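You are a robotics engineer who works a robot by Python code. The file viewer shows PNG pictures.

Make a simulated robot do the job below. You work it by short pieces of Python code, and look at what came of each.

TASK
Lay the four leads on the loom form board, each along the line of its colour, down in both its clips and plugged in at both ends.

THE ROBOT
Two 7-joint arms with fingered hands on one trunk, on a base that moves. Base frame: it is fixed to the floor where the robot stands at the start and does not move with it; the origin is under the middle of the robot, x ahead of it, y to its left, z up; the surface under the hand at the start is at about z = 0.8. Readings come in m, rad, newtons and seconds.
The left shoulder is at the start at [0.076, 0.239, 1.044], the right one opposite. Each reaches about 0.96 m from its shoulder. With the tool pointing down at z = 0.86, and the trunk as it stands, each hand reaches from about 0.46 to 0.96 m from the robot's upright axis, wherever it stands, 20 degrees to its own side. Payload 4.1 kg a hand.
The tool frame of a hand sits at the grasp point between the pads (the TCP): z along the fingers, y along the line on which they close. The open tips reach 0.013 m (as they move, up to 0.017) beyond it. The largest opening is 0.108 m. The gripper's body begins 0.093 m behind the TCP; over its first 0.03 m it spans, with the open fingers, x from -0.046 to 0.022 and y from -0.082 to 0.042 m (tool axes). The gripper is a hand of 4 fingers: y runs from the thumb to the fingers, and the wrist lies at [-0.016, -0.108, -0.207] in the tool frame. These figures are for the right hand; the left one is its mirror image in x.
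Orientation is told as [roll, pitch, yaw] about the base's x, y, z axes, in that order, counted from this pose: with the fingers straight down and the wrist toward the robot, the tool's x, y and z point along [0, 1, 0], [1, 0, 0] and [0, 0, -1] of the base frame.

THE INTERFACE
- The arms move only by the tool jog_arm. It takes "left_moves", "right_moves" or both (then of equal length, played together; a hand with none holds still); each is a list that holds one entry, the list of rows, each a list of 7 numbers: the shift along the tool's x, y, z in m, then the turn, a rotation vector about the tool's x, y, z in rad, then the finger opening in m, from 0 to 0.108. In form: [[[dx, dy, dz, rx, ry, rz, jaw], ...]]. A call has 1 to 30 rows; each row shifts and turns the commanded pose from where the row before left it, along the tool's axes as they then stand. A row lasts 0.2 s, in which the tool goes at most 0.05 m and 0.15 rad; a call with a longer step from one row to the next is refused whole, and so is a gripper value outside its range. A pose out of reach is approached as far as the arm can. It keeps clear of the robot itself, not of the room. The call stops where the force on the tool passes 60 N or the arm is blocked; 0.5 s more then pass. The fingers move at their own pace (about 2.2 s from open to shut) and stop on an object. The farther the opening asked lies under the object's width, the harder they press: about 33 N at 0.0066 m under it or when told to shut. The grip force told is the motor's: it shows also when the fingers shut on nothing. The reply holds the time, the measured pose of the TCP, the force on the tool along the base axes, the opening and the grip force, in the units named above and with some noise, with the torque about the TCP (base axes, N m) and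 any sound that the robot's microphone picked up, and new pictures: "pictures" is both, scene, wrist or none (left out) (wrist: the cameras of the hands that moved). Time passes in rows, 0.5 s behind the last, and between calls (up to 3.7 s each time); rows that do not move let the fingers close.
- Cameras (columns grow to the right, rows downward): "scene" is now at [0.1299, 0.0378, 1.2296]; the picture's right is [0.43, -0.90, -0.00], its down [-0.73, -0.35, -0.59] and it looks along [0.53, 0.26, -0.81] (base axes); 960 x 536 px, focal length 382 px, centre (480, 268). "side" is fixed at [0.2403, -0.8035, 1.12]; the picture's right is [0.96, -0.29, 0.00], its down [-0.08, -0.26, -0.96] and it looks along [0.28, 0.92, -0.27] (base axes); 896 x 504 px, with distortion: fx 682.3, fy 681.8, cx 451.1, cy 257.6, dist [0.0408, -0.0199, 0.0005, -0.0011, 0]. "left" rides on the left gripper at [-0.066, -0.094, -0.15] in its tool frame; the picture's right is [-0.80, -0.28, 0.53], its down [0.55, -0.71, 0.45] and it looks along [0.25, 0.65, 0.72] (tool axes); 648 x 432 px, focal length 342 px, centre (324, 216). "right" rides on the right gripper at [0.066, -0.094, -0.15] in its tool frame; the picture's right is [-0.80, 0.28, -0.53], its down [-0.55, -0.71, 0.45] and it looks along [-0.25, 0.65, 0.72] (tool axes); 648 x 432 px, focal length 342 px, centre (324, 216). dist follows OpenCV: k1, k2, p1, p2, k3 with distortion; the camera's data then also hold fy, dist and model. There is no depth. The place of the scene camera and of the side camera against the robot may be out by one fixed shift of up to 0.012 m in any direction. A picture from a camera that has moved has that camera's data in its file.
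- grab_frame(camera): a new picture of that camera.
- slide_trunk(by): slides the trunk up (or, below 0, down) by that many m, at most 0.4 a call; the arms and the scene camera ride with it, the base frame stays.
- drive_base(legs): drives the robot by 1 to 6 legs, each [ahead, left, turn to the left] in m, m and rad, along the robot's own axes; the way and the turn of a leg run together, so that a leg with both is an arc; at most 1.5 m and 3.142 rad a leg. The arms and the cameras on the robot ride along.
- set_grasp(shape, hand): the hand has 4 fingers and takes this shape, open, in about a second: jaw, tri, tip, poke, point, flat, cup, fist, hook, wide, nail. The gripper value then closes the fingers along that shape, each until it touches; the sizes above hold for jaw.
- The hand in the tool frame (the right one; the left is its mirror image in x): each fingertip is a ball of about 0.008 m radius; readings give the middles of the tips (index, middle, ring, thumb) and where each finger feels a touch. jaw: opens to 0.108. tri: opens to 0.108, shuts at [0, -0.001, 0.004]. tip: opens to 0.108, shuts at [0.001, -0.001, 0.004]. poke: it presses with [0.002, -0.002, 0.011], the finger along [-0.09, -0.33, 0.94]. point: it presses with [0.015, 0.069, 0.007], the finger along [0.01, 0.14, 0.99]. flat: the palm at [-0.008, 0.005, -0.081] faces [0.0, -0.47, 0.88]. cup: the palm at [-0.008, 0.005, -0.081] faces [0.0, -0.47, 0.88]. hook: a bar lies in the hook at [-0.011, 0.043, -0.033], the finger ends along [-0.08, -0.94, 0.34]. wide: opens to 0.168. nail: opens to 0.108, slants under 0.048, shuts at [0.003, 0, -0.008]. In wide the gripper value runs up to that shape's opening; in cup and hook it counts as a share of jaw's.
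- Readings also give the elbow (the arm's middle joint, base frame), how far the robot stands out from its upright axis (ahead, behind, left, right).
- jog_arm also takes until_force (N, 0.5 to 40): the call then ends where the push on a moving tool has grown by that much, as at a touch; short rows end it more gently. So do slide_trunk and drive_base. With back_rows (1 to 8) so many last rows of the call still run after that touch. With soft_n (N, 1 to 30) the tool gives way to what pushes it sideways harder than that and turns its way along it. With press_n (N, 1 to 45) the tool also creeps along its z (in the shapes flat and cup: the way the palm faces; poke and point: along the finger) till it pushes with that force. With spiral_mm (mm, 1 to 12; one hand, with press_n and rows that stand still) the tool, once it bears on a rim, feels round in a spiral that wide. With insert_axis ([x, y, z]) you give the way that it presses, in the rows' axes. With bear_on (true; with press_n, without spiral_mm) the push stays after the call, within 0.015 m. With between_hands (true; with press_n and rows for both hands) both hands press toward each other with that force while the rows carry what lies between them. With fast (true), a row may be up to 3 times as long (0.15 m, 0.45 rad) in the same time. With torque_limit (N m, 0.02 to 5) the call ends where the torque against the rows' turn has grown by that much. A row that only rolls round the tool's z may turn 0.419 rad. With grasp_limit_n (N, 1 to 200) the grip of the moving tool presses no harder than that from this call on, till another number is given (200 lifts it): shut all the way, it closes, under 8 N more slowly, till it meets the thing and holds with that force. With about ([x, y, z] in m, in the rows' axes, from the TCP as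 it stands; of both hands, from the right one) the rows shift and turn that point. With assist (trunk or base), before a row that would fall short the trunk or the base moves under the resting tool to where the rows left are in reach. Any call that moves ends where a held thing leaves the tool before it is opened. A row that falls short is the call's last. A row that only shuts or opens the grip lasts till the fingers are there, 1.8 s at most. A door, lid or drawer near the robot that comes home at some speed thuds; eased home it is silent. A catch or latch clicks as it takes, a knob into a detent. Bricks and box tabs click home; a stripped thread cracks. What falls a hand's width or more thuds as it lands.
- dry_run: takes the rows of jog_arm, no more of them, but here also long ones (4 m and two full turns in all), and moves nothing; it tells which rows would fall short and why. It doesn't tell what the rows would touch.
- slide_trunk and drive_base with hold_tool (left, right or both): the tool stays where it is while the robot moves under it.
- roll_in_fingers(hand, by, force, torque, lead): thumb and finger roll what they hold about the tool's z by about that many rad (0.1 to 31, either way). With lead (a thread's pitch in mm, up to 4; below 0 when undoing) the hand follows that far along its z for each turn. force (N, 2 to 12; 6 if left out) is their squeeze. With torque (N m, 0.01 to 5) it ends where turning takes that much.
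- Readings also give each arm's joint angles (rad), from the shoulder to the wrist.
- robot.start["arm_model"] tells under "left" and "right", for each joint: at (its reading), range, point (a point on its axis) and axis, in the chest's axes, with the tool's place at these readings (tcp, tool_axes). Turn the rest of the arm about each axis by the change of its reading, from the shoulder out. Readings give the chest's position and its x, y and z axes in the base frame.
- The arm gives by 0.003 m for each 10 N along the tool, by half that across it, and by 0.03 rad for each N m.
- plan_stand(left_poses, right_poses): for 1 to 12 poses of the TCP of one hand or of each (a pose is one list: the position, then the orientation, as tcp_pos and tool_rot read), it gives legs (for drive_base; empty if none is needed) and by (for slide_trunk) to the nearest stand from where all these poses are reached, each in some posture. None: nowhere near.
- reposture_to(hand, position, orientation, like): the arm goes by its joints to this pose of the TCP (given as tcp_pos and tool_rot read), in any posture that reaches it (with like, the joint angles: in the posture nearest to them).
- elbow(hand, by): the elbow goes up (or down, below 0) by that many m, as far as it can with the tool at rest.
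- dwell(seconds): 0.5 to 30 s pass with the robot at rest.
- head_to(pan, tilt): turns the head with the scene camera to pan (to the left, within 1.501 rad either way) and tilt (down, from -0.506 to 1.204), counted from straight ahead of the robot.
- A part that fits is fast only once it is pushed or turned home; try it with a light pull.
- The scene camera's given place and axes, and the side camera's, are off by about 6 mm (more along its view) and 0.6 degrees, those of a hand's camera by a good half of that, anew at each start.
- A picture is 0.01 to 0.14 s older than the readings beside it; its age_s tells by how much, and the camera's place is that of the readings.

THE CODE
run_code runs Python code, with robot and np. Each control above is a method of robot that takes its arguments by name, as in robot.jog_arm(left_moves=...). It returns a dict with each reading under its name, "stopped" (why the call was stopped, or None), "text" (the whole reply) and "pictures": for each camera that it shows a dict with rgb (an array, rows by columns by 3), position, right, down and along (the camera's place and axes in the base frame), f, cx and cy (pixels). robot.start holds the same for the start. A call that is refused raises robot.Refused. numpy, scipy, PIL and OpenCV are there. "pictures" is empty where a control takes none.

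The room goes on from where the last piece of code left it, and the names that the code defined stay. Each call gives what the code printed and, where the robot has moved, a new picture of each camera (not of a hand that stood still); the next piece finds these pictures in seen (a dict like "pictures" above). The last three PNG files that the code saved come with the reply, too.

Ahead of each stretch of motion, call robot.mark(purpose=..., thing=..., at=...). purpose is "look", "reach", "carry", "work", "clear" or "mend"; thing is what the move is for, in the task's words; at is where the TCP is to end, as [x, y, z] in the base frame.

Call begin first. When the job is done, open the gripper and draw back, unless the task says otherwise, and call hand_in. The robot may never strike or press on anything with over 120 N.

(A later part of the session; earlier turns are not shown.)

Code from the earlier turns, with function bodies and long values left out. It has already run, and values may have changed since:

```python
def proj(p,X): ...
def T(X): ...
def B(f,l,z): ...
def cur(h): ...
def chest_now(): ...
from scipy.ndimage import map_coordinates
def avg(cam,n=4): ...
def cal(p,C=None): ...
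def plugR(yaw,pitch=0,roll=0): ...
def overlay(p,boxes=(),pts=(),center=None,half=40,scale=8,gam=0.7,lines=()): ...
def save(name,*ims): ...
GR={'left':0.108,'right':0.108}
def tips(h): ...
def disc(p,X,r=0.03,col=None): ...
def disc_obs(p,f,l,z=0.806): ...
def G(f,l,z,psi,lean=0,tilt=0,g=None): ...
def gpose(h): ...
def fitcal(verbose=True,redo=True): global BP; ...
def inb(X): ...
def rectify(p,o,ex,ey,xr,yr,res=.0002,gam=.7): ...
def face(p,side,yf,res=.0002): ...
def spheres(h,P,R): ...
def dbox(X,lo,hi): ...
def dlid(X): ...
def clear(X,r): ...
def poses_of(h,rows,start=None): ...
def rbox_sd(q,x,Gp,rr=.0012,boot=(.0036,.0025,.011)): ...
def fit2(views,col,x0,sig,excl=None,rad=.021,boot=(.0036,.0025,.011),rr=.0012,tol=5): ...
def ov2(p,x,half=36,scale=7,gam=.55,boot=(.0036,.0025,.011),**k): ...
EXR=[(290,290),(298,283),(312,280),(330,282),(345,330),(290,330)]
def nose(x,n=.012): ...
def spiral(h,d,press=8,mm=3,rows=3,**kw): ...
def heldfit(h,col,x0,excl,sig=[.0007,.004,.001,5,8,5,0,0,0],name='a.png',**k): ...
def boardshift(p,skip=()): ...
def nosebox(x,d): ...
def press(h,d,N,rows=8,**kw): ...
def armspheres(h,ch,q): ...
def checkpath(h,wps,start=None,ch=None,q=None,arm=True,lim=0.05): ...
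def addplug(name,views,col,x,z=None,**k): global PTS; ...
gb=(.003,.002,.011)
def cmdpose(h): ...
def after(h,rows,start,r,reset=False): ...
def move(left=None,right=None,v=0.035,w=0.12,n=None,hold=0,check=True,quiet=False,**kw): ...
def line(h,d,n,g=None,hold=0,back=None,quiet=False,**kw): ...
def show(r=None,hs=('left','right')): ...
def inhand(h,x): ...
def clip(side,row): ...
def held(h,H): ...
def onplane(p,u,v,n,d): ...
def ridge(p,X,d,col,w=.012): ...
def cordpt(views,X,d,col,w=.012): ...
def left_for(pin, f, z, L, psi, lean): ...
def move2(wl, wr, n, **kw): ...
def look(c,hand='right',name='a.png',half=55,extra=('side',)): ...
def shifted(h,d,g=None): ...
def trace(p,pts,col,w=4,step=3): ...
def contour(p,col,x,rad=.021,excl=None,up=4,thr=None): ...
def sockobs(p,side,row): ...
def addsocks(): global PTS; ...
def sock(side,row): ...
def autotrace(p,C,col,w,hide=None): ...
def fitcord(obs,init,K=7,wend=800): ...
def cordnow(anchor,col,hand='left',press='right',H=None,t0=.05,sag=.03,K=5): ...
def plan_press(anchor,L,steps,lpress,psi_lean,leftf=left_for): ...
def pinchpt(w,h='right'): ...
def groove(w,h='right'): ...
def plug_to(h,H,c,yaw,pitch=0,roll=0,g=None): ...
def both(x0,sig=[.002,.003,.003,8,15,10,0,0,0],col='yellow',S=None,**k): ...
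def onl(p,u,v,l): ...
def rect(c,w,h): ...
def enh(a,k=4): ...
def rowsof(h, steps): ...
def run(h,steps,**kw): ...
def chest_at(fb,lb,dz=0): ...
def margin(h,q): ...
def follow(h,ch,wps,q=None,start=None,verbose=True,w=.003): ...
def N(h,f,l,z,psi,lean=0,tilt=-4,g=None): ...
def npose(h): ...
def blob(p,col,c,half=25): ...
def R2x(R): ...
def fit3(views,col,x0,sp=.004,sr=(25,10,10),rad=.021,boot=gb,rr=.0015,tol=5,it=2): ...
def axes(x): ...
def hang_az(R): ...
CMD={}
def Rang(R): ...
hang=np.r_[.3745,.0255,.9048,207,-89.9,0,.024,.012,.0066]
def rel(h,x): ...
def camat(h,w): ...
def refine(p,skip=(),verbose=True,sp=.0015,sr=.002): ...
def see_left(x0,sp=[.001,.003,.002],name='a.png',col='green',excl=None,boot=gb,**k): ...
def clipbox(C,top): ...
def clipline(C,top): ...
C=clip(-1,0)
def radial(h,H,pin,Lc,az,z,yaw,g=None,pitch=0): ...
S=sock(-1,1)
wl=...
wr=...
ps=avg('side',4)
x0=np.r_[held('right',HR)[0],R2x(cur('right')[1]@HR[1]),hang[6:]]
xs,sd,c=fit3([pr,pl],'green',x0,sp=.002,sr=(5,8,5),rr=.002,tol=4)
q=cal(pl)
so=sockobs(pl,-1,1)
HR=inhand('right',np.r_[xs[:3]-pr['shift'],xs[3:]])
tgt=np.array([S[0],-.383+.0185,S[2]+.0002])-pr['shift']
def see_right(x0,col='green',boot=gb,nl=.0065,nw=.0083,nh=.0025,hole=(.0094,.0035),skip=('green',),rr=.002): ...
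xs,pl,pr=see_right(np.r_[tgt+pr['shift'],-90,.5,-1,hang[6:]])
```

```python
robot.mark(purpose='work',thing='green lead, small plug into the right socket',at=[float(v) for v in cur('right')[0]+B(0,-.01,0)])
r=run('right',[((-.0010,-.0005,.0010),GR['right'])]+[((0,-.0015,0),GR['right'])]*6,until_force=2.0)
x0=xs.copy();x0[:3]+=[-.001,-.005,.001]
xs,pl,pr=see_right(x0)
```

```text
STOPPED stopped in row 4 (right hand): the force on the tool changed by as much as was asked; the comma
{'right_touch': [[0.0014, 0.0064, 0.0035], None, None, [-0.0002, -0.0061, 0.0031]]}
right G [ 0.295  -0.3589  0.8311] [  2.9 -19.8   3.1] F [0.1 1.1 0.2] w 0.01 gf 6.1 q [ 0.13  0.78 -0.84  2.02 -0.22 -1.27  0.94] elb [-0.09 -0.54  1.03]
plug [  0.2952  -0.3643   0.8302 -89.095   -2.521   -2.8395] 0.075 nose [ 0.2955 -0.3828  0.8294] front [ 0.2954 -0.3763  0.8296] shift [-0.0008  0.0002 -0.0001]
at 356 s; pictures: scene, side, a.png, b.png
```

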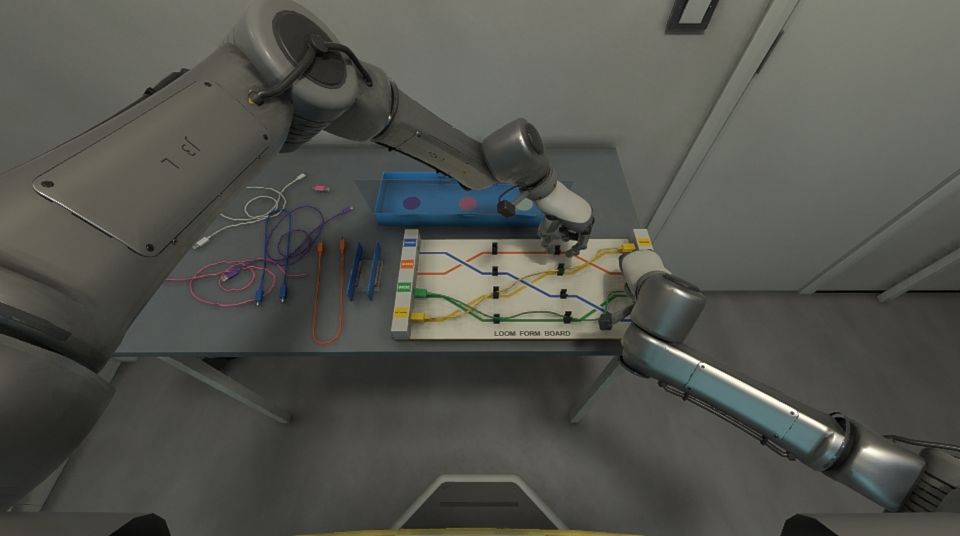

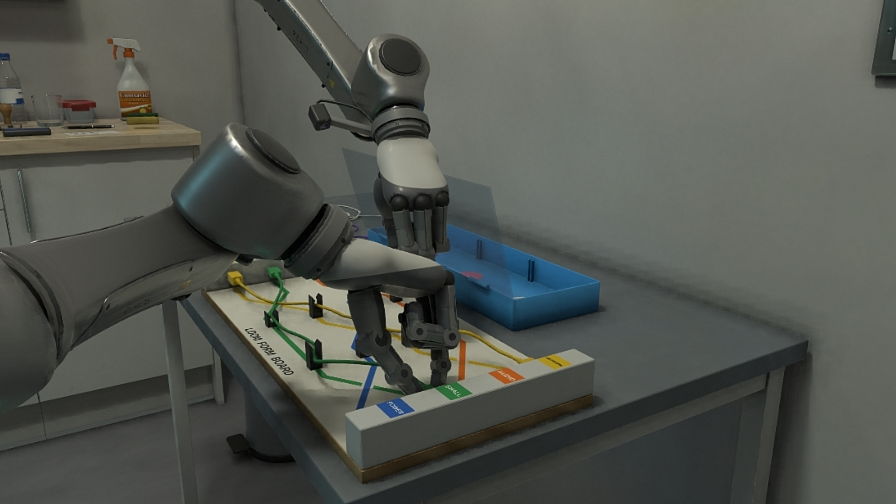

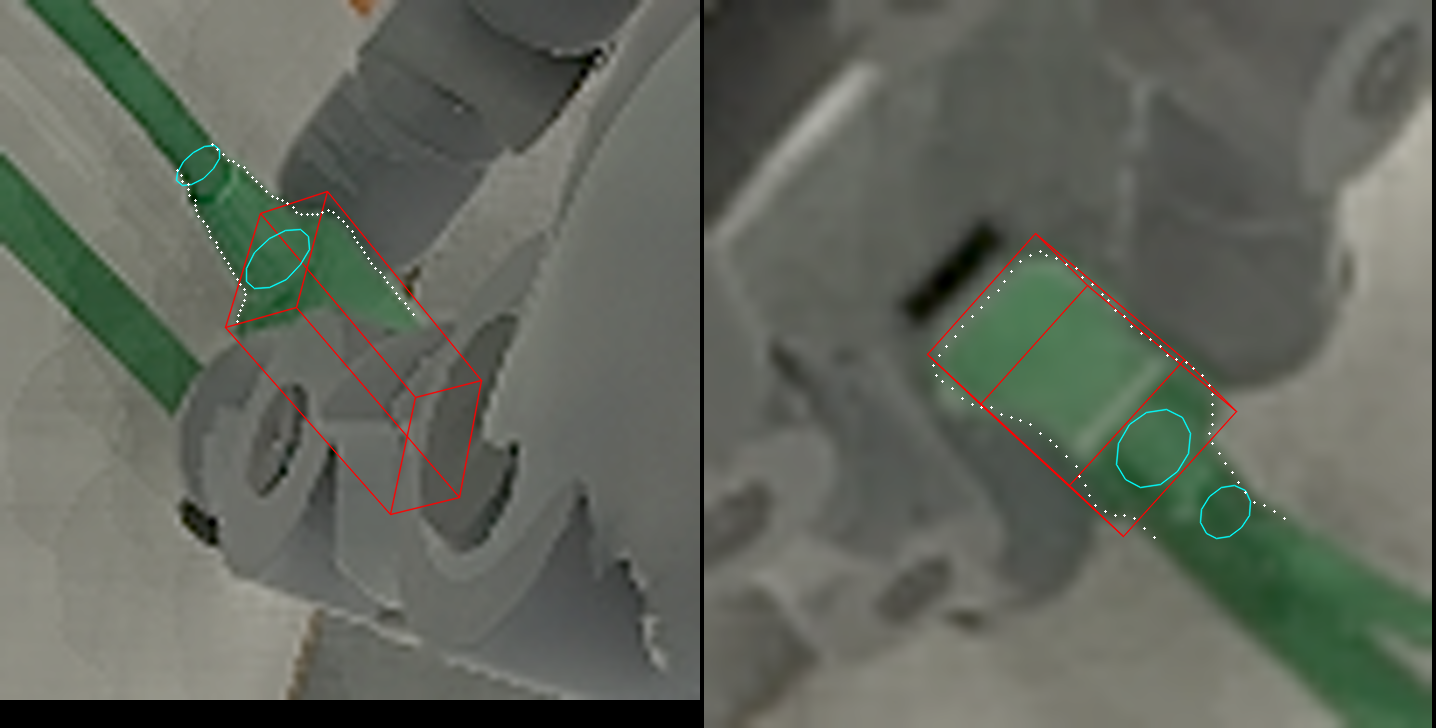

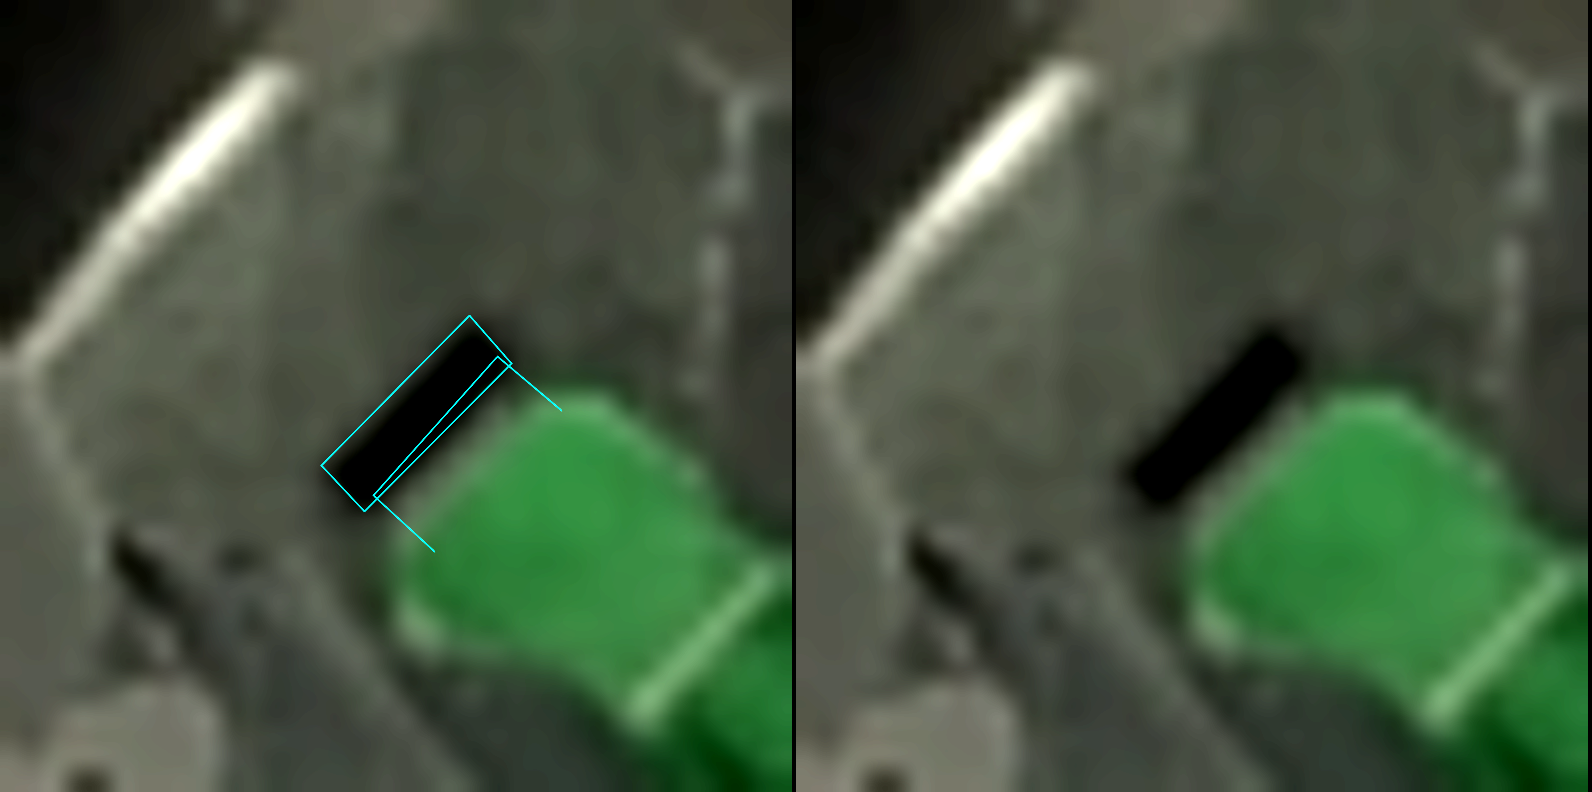

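```python
pl=refine(avg('left',12),skip=('green',));q=cal(pl)
zs=np.arange(.8355,.8200,-.0005);im=pl['rgb'].astype(float)
for z in zs:
    uv=proj(q,np.array([B(S[0]+df,-.385,z) for df in np.linspace(-.003,.003,7)]))
    c=[map_coordinates(im[...,k],[uv[:,1],uv[:,0]],order=3).mean() for k in range(3)];print(round(z,4),np.round(c),round(np.dot(c,[.299,.587,.114])))
```

```text
left lines 48 [('blue', 3), ('blue', 4), ('blue', 5), ('blue', 6), ('orange', 3), ('orange', 4), ('orange', 5), ('yellow', 3), ('yellow', 4), ('yellow', 5)] shift mm [-0.2 -0.   0.7] sd [0.5 0.5 0.6] cost 0.033
0.8355 [39. 41. 35.] 39
0.835 [38. 40. 35.] 39
0.8345 [38. 40. 35.] 39
0.834 [38. 40. 35.] 39
0.8335 [37. 40. 34.] 38
0.833 [36. 38. 33.] 36
0.8325 [33. 35. 31.] 34
0.832 [28. 30. 26.] 29
0.8315 [19. 21. 18.] 20
0.831 [ 9. 10.  7.] 9
0.8305 [3. 3. 1.] 3
0.83 [ 1.  1. -0.] 1
0.8295 [ 1.  2. -0.] 1
0.829 [4. 5. 2.] 4
0.8285 [11. 13.  9.] 12
0.828 [22. 25. 20.] 24
0.8275 [32. 37. 30.] 35
0.827 [39. 46. 37.] 43
0.8265 [42. 53. 40.] 48
0.826 [43. 59. 42.] 52
0.8255 [41. 62. 42.] 54
0.825 [37. 63. 39.] 53
0.8245 [33. 63. 36.] 51
0.824 [31. 63. 35.] 51
0.8235 [30. 64. 34.] 50
0.823 [29. 64. 34.] 50
0.8225 [28. 64. 34.] 50
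0.822 [28. 64. 34.] 50
0.8215 [28. 64. 33.] 50
0.821 [28. 64. 33.] 49
0.8205 [28. 64. 33.] 49
0.82 [28. 64. 33.] 50
at 356 s; pictures: none, as the robot has not moved
```

```python
hang[6:]=[.025,.0125,.007]
xe=np.r_[.2954,-.3655,.8297,-89.5,-8,-2,hang[6:]]
HR=inhand('right',np.r_[xe[:3]-pr['shift'],xe[3:]]);CMD['right']=None
tgt=np.array([.2956,-.3635,.8302])-pr['shift']
r=move(right=[plug_to('right',HR,tgt,-90,-0.5,-1)],v=.003,w=.04,hold=2)
def profile(h,S,half=.003,skip=('green',),n=10):
    pl=refine(avg(h,n),skip=skip,verbose=False);q=cal(pl);im=pl['rgb'].astype(float);out=[]
    for z in np.arange(.8335,.8215,-.0005):
        uv=proj(q,np.array([B(S[0]+df,S[1],z) for df in np.linspace(-half,half,7)]))
        c=[map_coordinates(im[...,k],[uv[:,1],uv[:,0]],order=3).mean() for k in range(3)];out.append('%.4f %d/%d'%(z,np.dot(c,[.299,.587,.114]),c[1]-c[0]))
    print(' | '.join(out));return pl
xs,pl,pr=see_right(np.r_[tgt+pr['shift'],-90,-.5,-1,hang[6:]],nl=.007)
pl=profile('left',S)
```

```text
{'right_touch': [[0.0009, 0.0059, 0.0033], None, None, [-0.0003, -0.0071, 0.003]]}
right G [ 0.2947 -0.3577  0.832 ] [  2.8 -27.3   3.8] F [ 0.1  0.1 -0.2] w 0.0093 gf 5.6 q [ 0.16  0.74 -0.89  1.98 -0.33 -1.37  0.9 ] elb [-0.08 -0.52  1.02]
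plug [  0.2954  -0.3638   0.83   -88.6254   3.839   -2.4609] 0.081 nose [ 0.2959 -0.3832  0.8313] front [ 0.2957 -0.3762  0.8309] shift [ 0.0004  0.0005 -0.0006]
0.8335 41/1 | 0.8330 39/1 | 0.8325 37/1 | 0.8320 33/1 | 0.8315 23/1 | 0.8310 10/0 | 0.8305 7/0 | 0.8300 19/0 | 0.8295 41/0 | 0.8290 64/1 | 0.8285 82/3 | 0.8280 96/7 | 0.8275 105/12 | 0.8270 108/19 | 0.8265 103/27 | 0.8260 95/36 | 0.8255 89/44 | 0.8250 86/50 | 0.8245 85/55 | 0.8240 84/57 | 0.8235 84/59 | 0.8230 83/59 | 0.8225 83/58 | 0.8220 82/57 | 0.8215 81/56
at 358 s; pictures: scene, right, side, a.png, b.png
```

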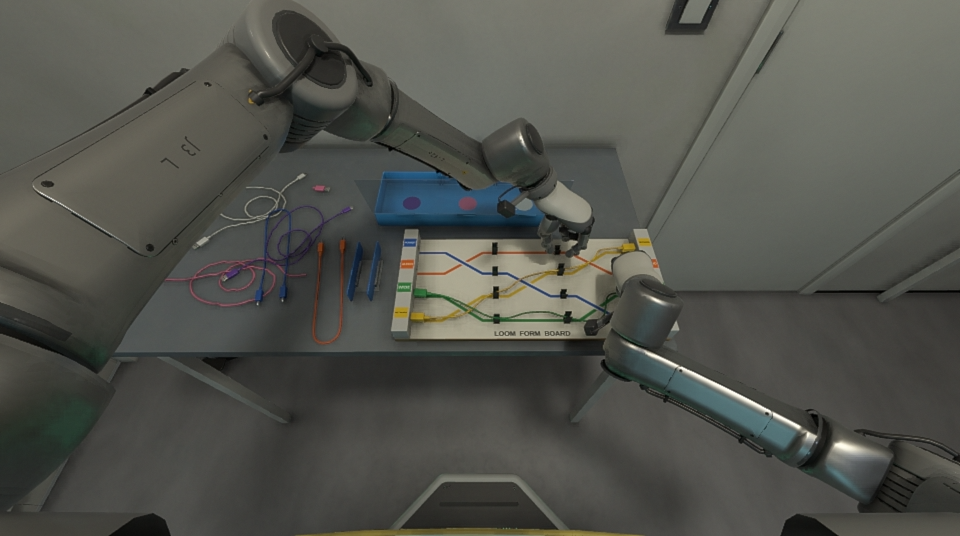

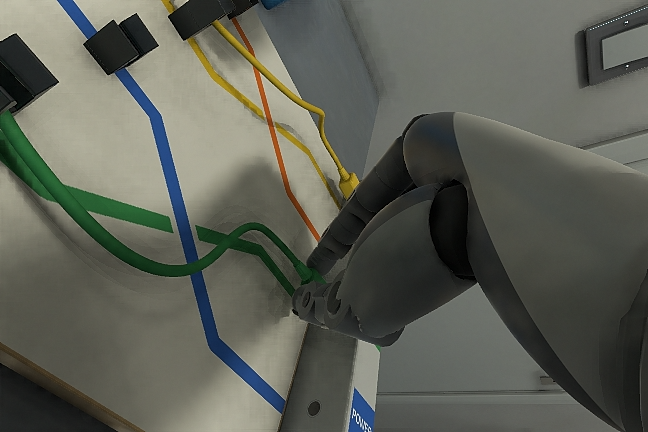

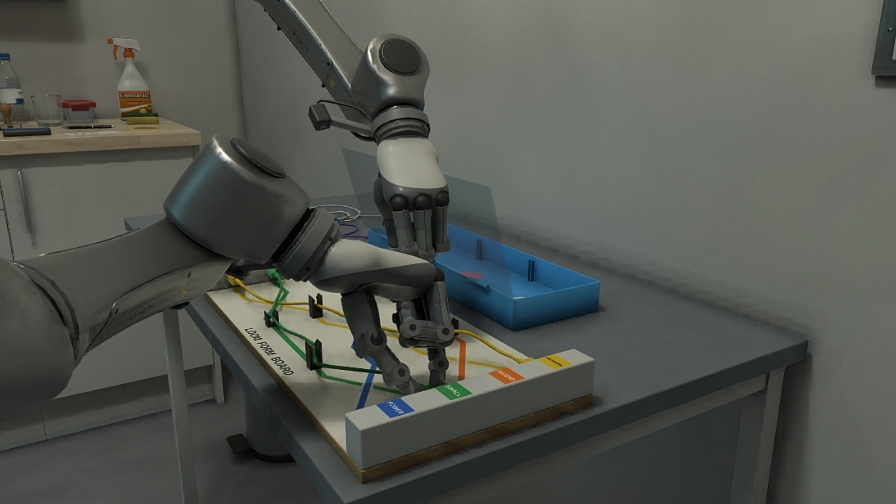

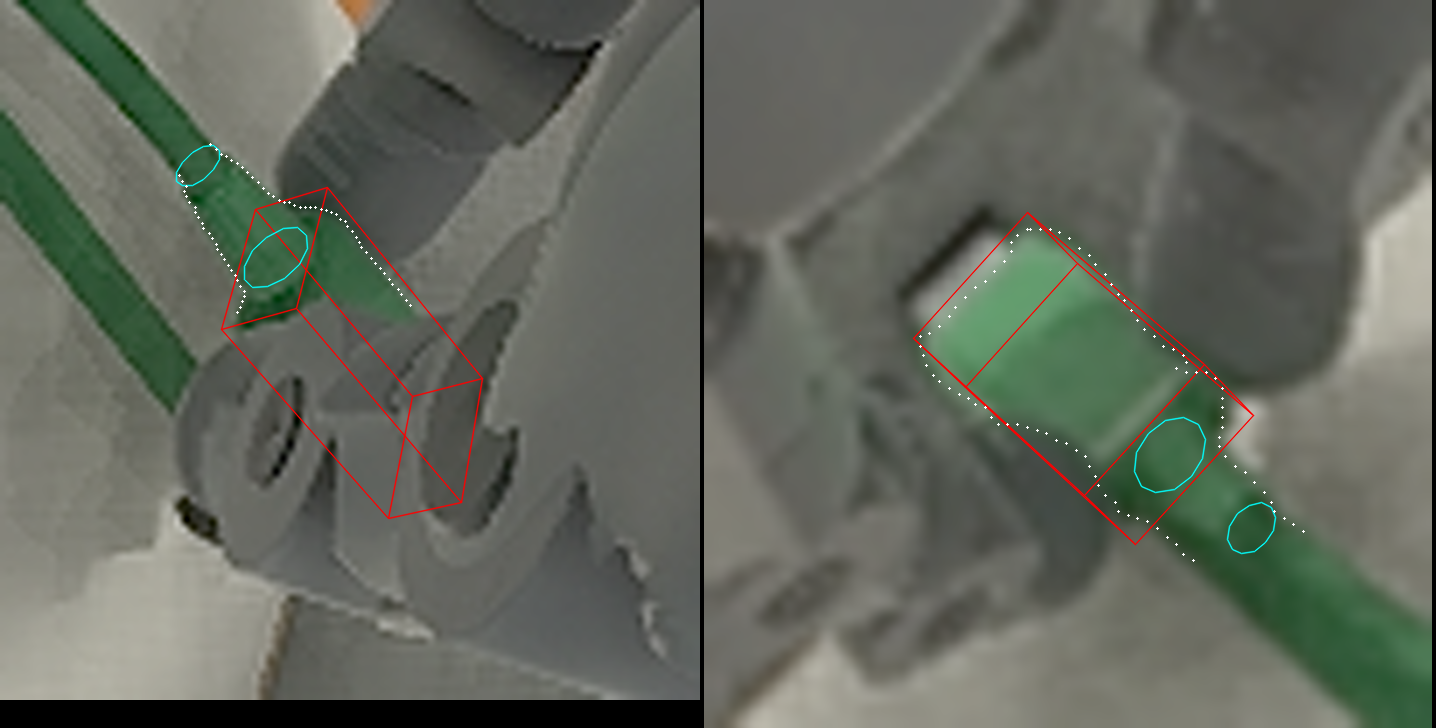

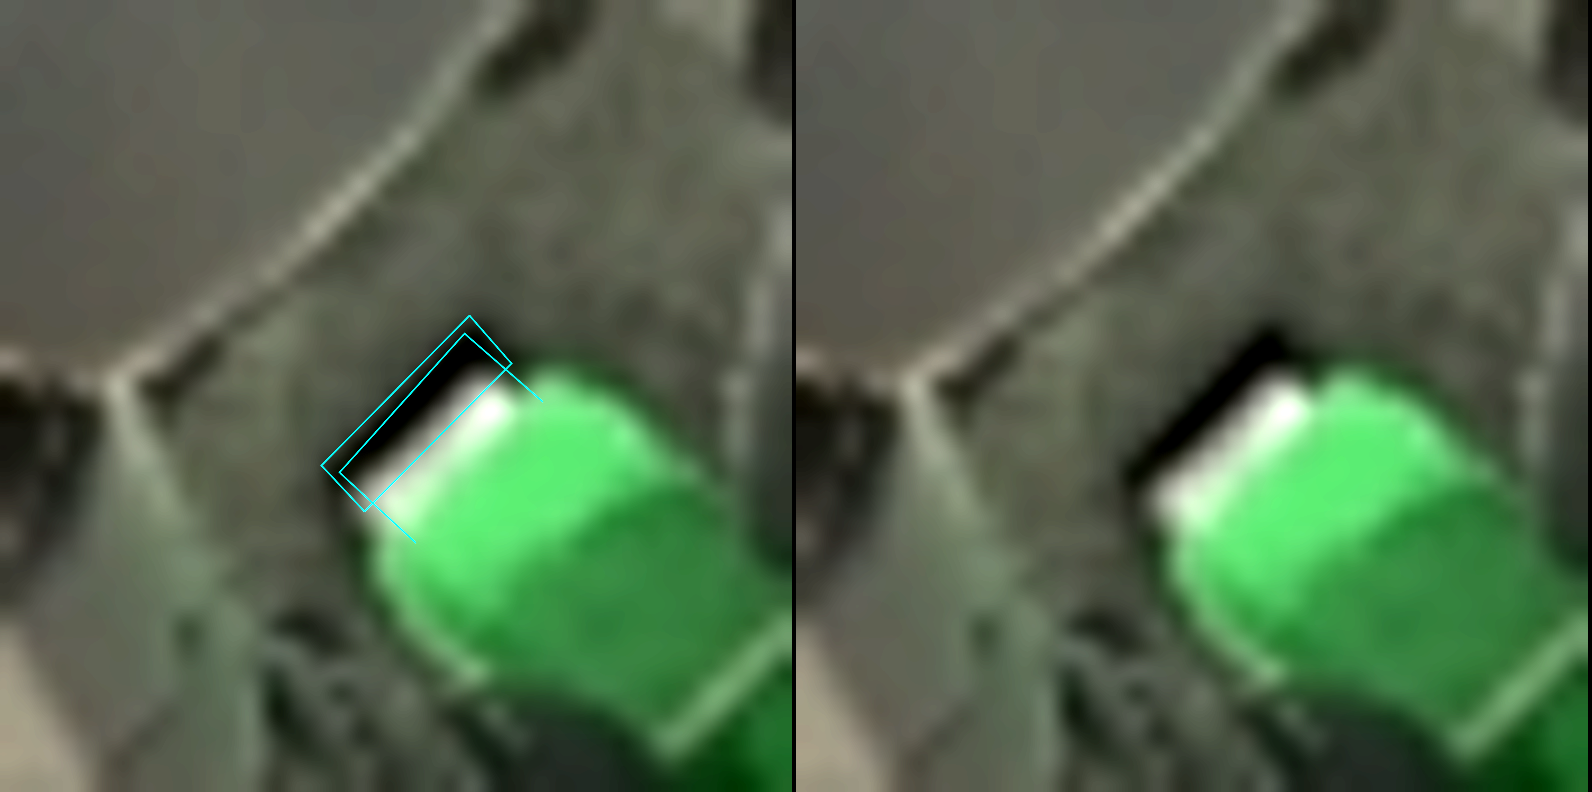

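```python
r=run('right',[((-.0001,-.0005,.0004),GR['right'])]+[((0,-.0015,0),GR['right'])]*6,until_force=2.5)
x0=xs.copy();x0[:3]+=[0,-.004,.0004]
xs,pl,pr=see_right(x0,nl=.0065)
pl=profile('left',S)
```

```text
STOPPED stopped in row 5 (right hand): the force on the tool changed by as much as was asked; the comma
{'right_touch': [[0.0011, 0.0059, 0.0042], None, None, [0.0, -0.0069, 0.0031]]}
right G [ 0.2933 -0.36    0.8328] [  2.8 -27.3   3.8] F [-0.3  1.2  1.7] w 0.0094 gf 6.6 q [ 0.16  0.74 -0.89  1.98 -0.33 -1.36  0.9 ] elb [-0.08 -0.53  1.02]
plug [  0.295   -0.366    0.8308 -89.2445   2.8392  -2.8348] 0.081 nose [ 0.2953 -0.385   0.8317] front [ 0.2952 -0.3785  0.8314] shift [-0.0002  0.0006  0.0004]
0.8335 31/1 | 0.8330 29/1 | 0.8325 25/1 | 0.8320 21/1 | 0.8315 21/1 | 0.8310 28/2 | 0.8305 43/4 | 0.8300 59/8 | 0.8295 71/14 | 0.8290 80/21 | 0.8285 87/30 | 0.8280 89/39 | 0.8275 87/46 | 0.8270 84/52 | 0.8265 83/56 | 0.8260 82/58 | 0.8255 82/59 | 0.8250 82/59 | 0.8245 82/58 | 0.8240 81/56 | 0.8235 79/54 | 0.8230 75/51 | 0.8225 69/49 | 0.8220 63/46 | 0.8215 58/43
at 360 s; pictures: scene, side, a.png, b.png
```

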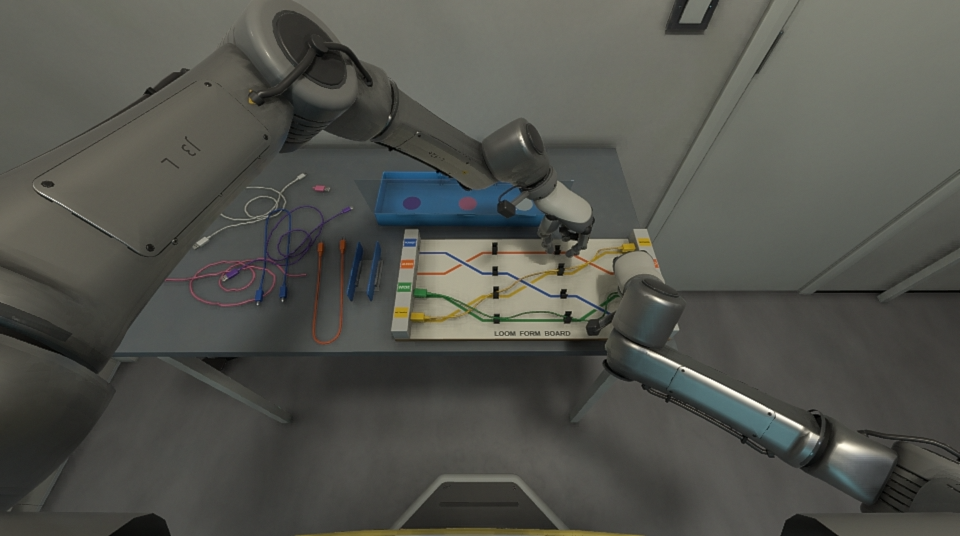

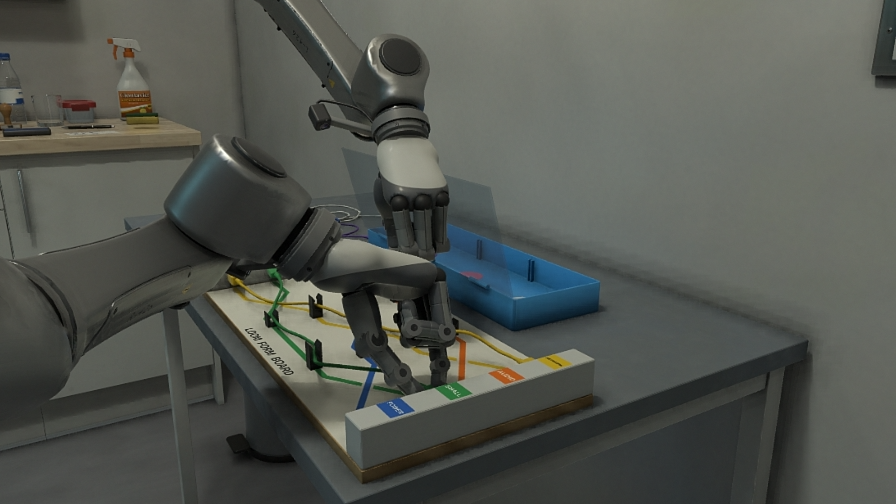

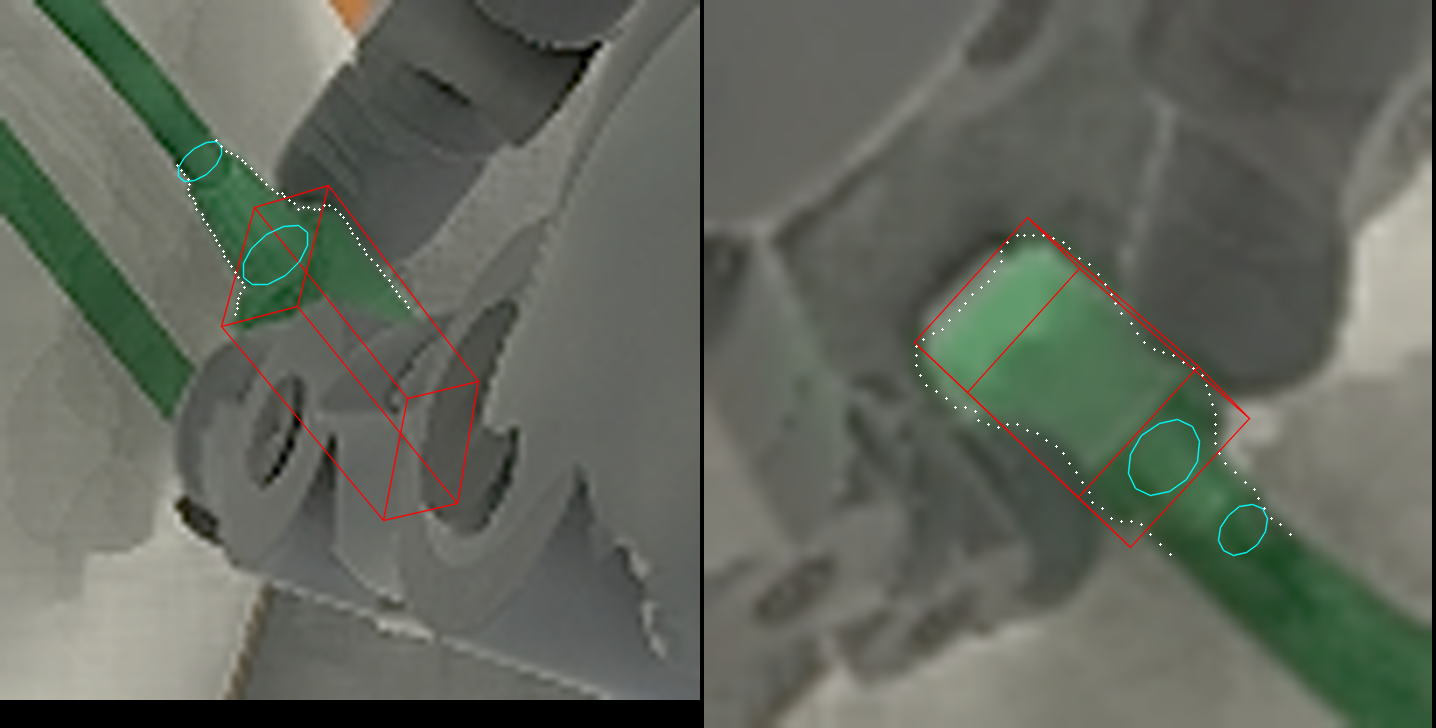

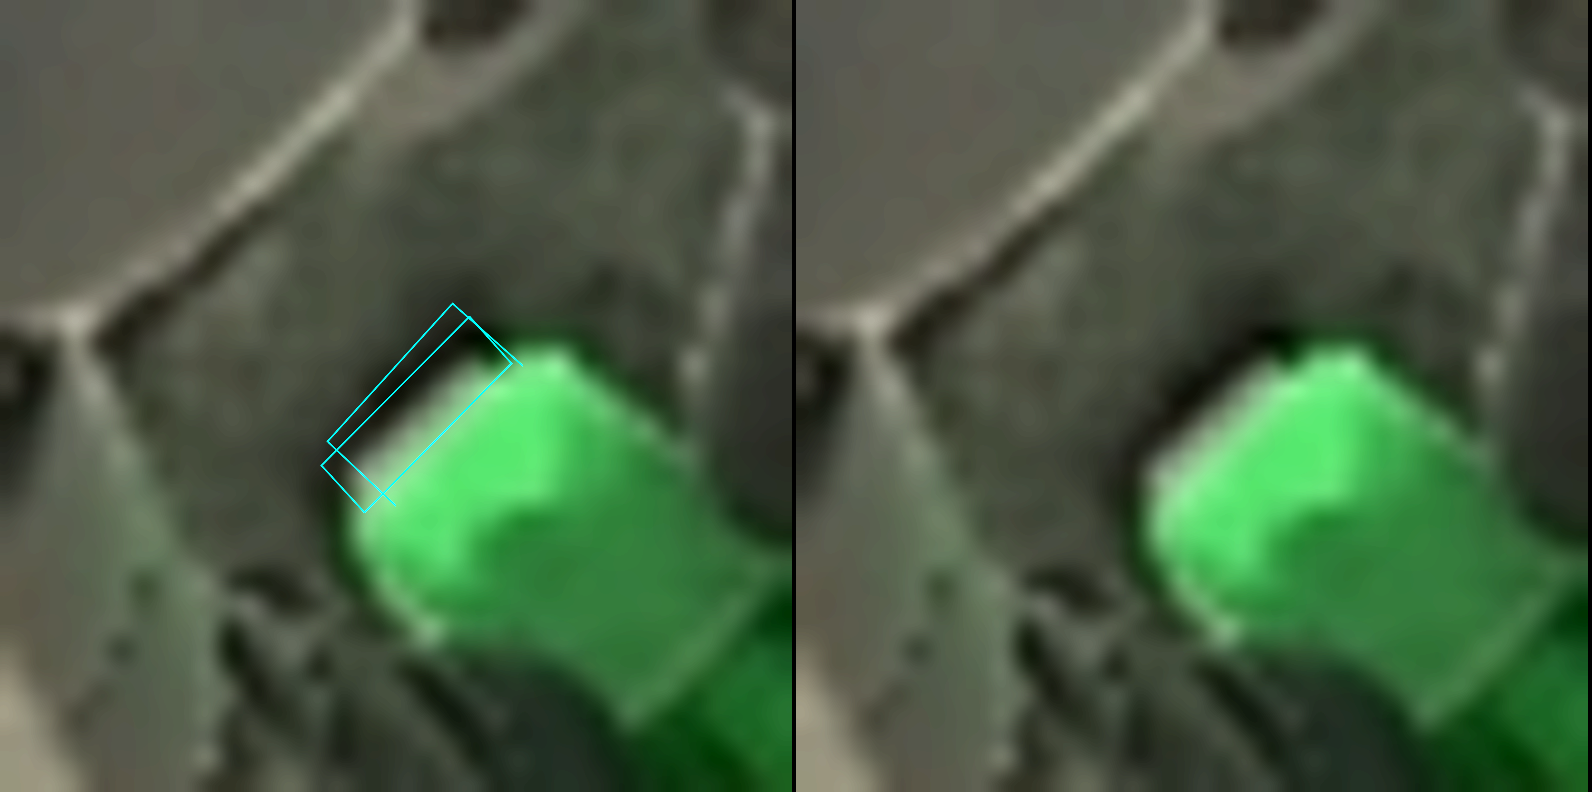

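```python
CMD['right']=None;GR['right']=0.002
r=press('right',(0,-1,0),8,7,grasp_limit_n=13);CMD['right']=None
x0=xs.copy();x0[:3]+=[0,-.004,0]
xs,pl,pr=see_right(x0,nl=.0065)
pl=profile('left',S)
```

```text
{'right_touch': [[0.002, 0.0057, 0.0041], None, None, [0.0013, -0.0071, 0.0031]]}
right G [ 0.2939 -0.3634  0.8325] [  2.9 -26.9   3.7] F [-1.8  7.3  0.4] w 0.0081 gf 12.9 q [ 0.15  0.75 -0.88  1.99 -0.32 -1.35  0.9 ] elb [-0.08 -0.53  1.02]
[[0.001, 0.0109, 0.0035], [-0.0093, -0.0016, -0.0633], [-0.0271, -0.0049, -0.0715], [0.0004, -0.0119, 0.0026]]
plug [  0.2946  -0.3674   0.831  -88.2485   2.2177  -5.0123] 0.098 nose [ 0.2952 -0.3864  0.8317] front [ 0.295  -0.3799  0.8314] shift [-0.0004  0.0004  0.0009]
0.8335 30/1 | 0.8330 28/1 | 0.8325 24/2 | 0.8320 22/4 | 0.8315 27/7 | 0.8310 41/12 | 0.8305 57/18 | 0.8300 70/25 | 0.8295 78/33 | 0.8290 81/40 | 0.8285 79/46 | 0.8280 77/50 | 0.8275 75/52 | 0.8270 75/53 | 0.8265 75/53 | 0.8260 73/51 | 0.8255 70/49 | 0.8250 65/47 | 0.8245 60/44 | 0.8240 56/42 | 0.8235 53/40 | 0.8230 51/38 | 0.8225 50/37 | 0.8220 49/36 | 0.8215 48/35
at 362 s; pictures: scene, right, side, a.png, b.png
```

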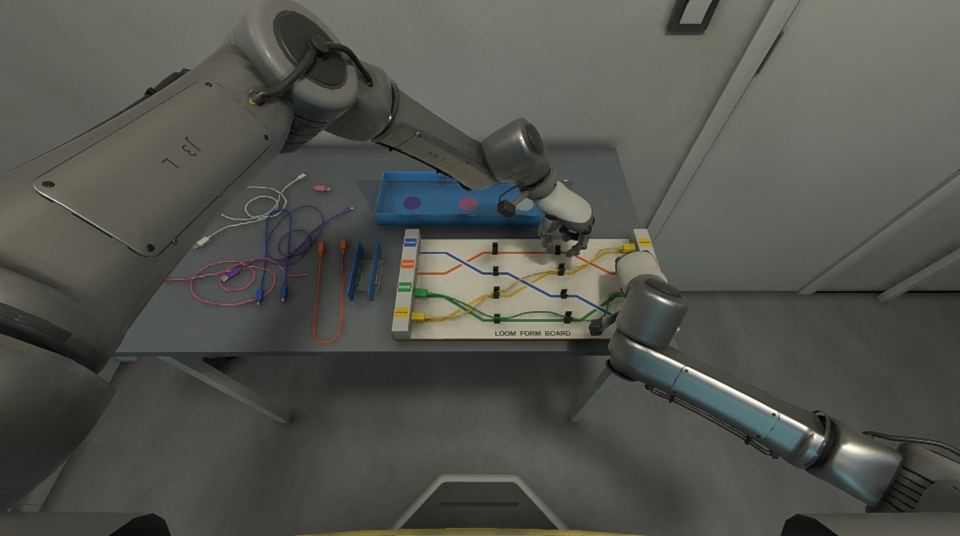

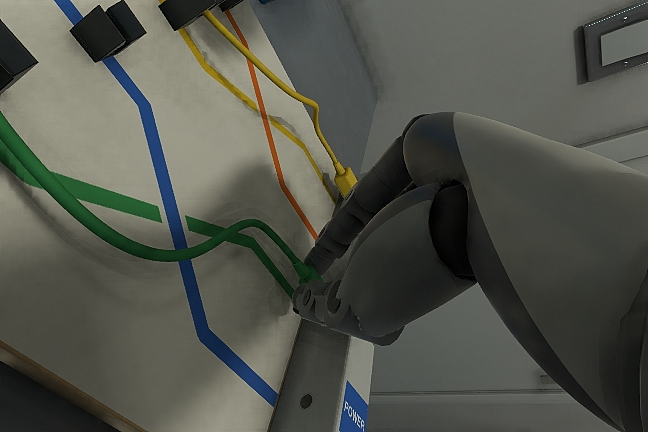

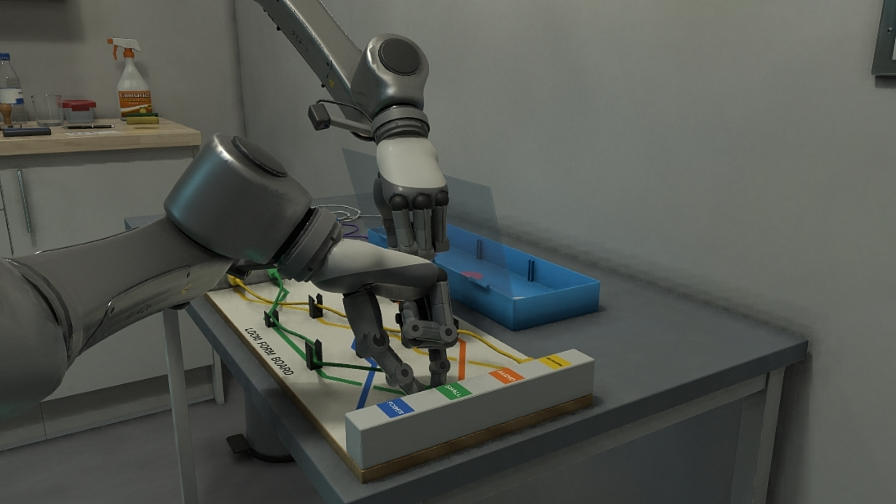

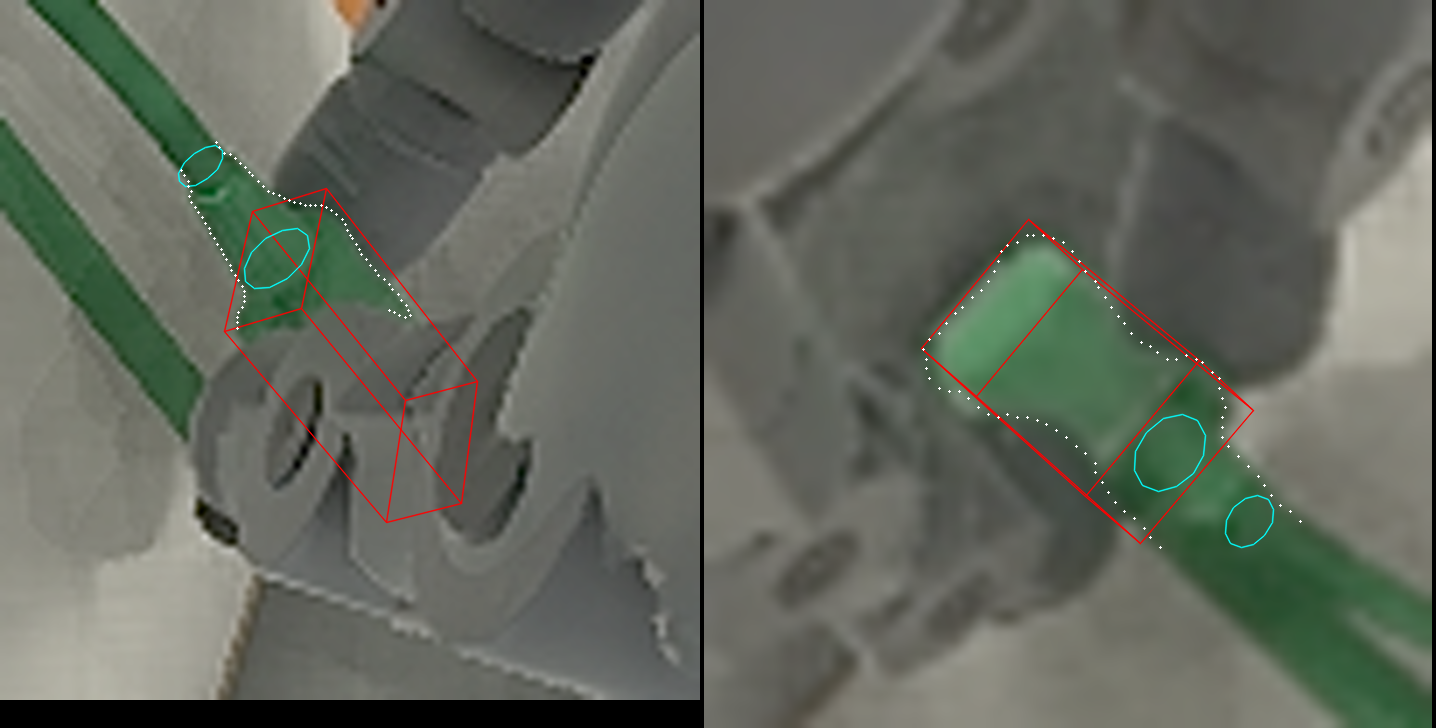

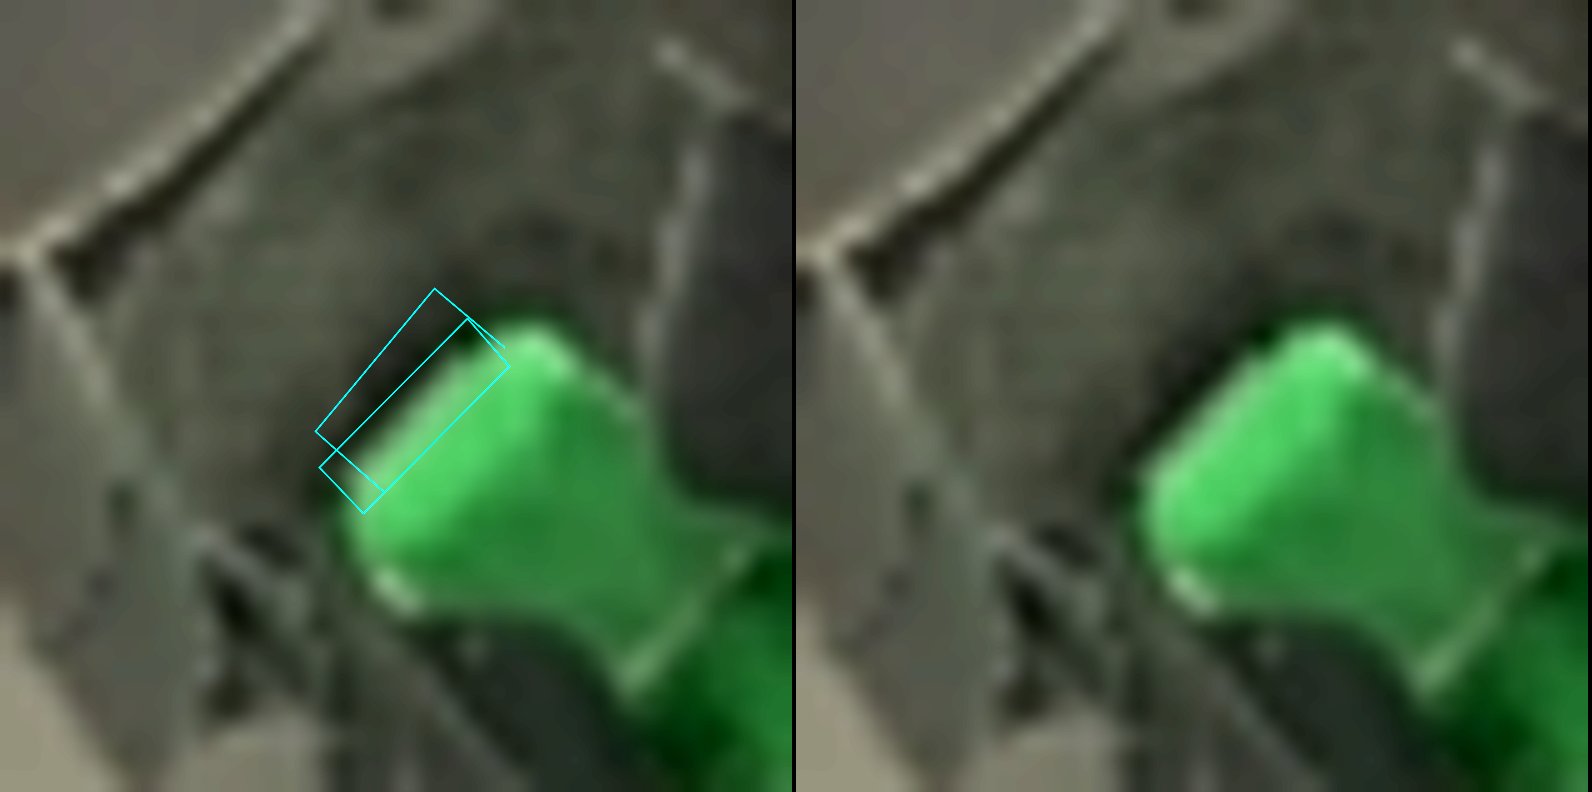

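```python
GR['right']=0.0
r=press('right',(0,-1,0),16,8,grasp_limit_n=26);CMD['right']=None
x0=xs.copy();x0[:3]+=[0,-.003,0]
xs,pl,pr=see_right(x0,nl=.0065)
pl=profile('left',S)
```

```text
{'right_touch': [[0.0022, 0.0083, 0.0038], None, None, [0.0014, -0.0052, 0.0026]], 'heard': 'snap'}
right G [ 0.2935 -0.3724  0.8333] [  3.1 -26.9   3.6] F [-1.3 15.2  0.2] w 0.006 gf 25.9 q [ 0.14  0.77 -0.87  1.99 -0.31 -1.32  0.9 ] elb [-0.09 -0.54  1.03]
[[0.0025, 0.0079, 0.0049], [-0.0089, -0.0027, -0.0627], [-0.0271, -0.0049, -0.0715], [0.0012, -0.0078, 0.0012]]
plug [  0.2945  -0.3716   0.8322 -93.3502  -1.5875  -4.7583] 0.094 nose [ 0.2934 -0.3905  0.8316] front [ 0.2938 -0.384   0.8318] shift [ 0.0009 -0.001   0.0001]
0.8335 35/15 | 0.8330 42/19 | 0.8325 43/22 | 0.8320 42/25 | 0.8315 42/27 | 0.8310 43/27 | 0.8305 44/27 | 0.8300 43/26 | 0.8295 43/25 | 0.8290 42/23 | 0.8285 41/21 | 0.8280 40/19 | 0.8275 39/16 | 0.8270 38/14 | 0.8265 37/13 | 0.8260 34/11 | 0.8255 31/10 | 0.8250 29/9 | 0.8245 27/8 | 0.8240 26/7 | 0.8235 25/7 | 0.8230 24/7 | 0.8225 25/8 | 0.8220 25/8 | 0.8215 25/9
at 366 s; pictures: scene, right, side, a.png, b.png
```

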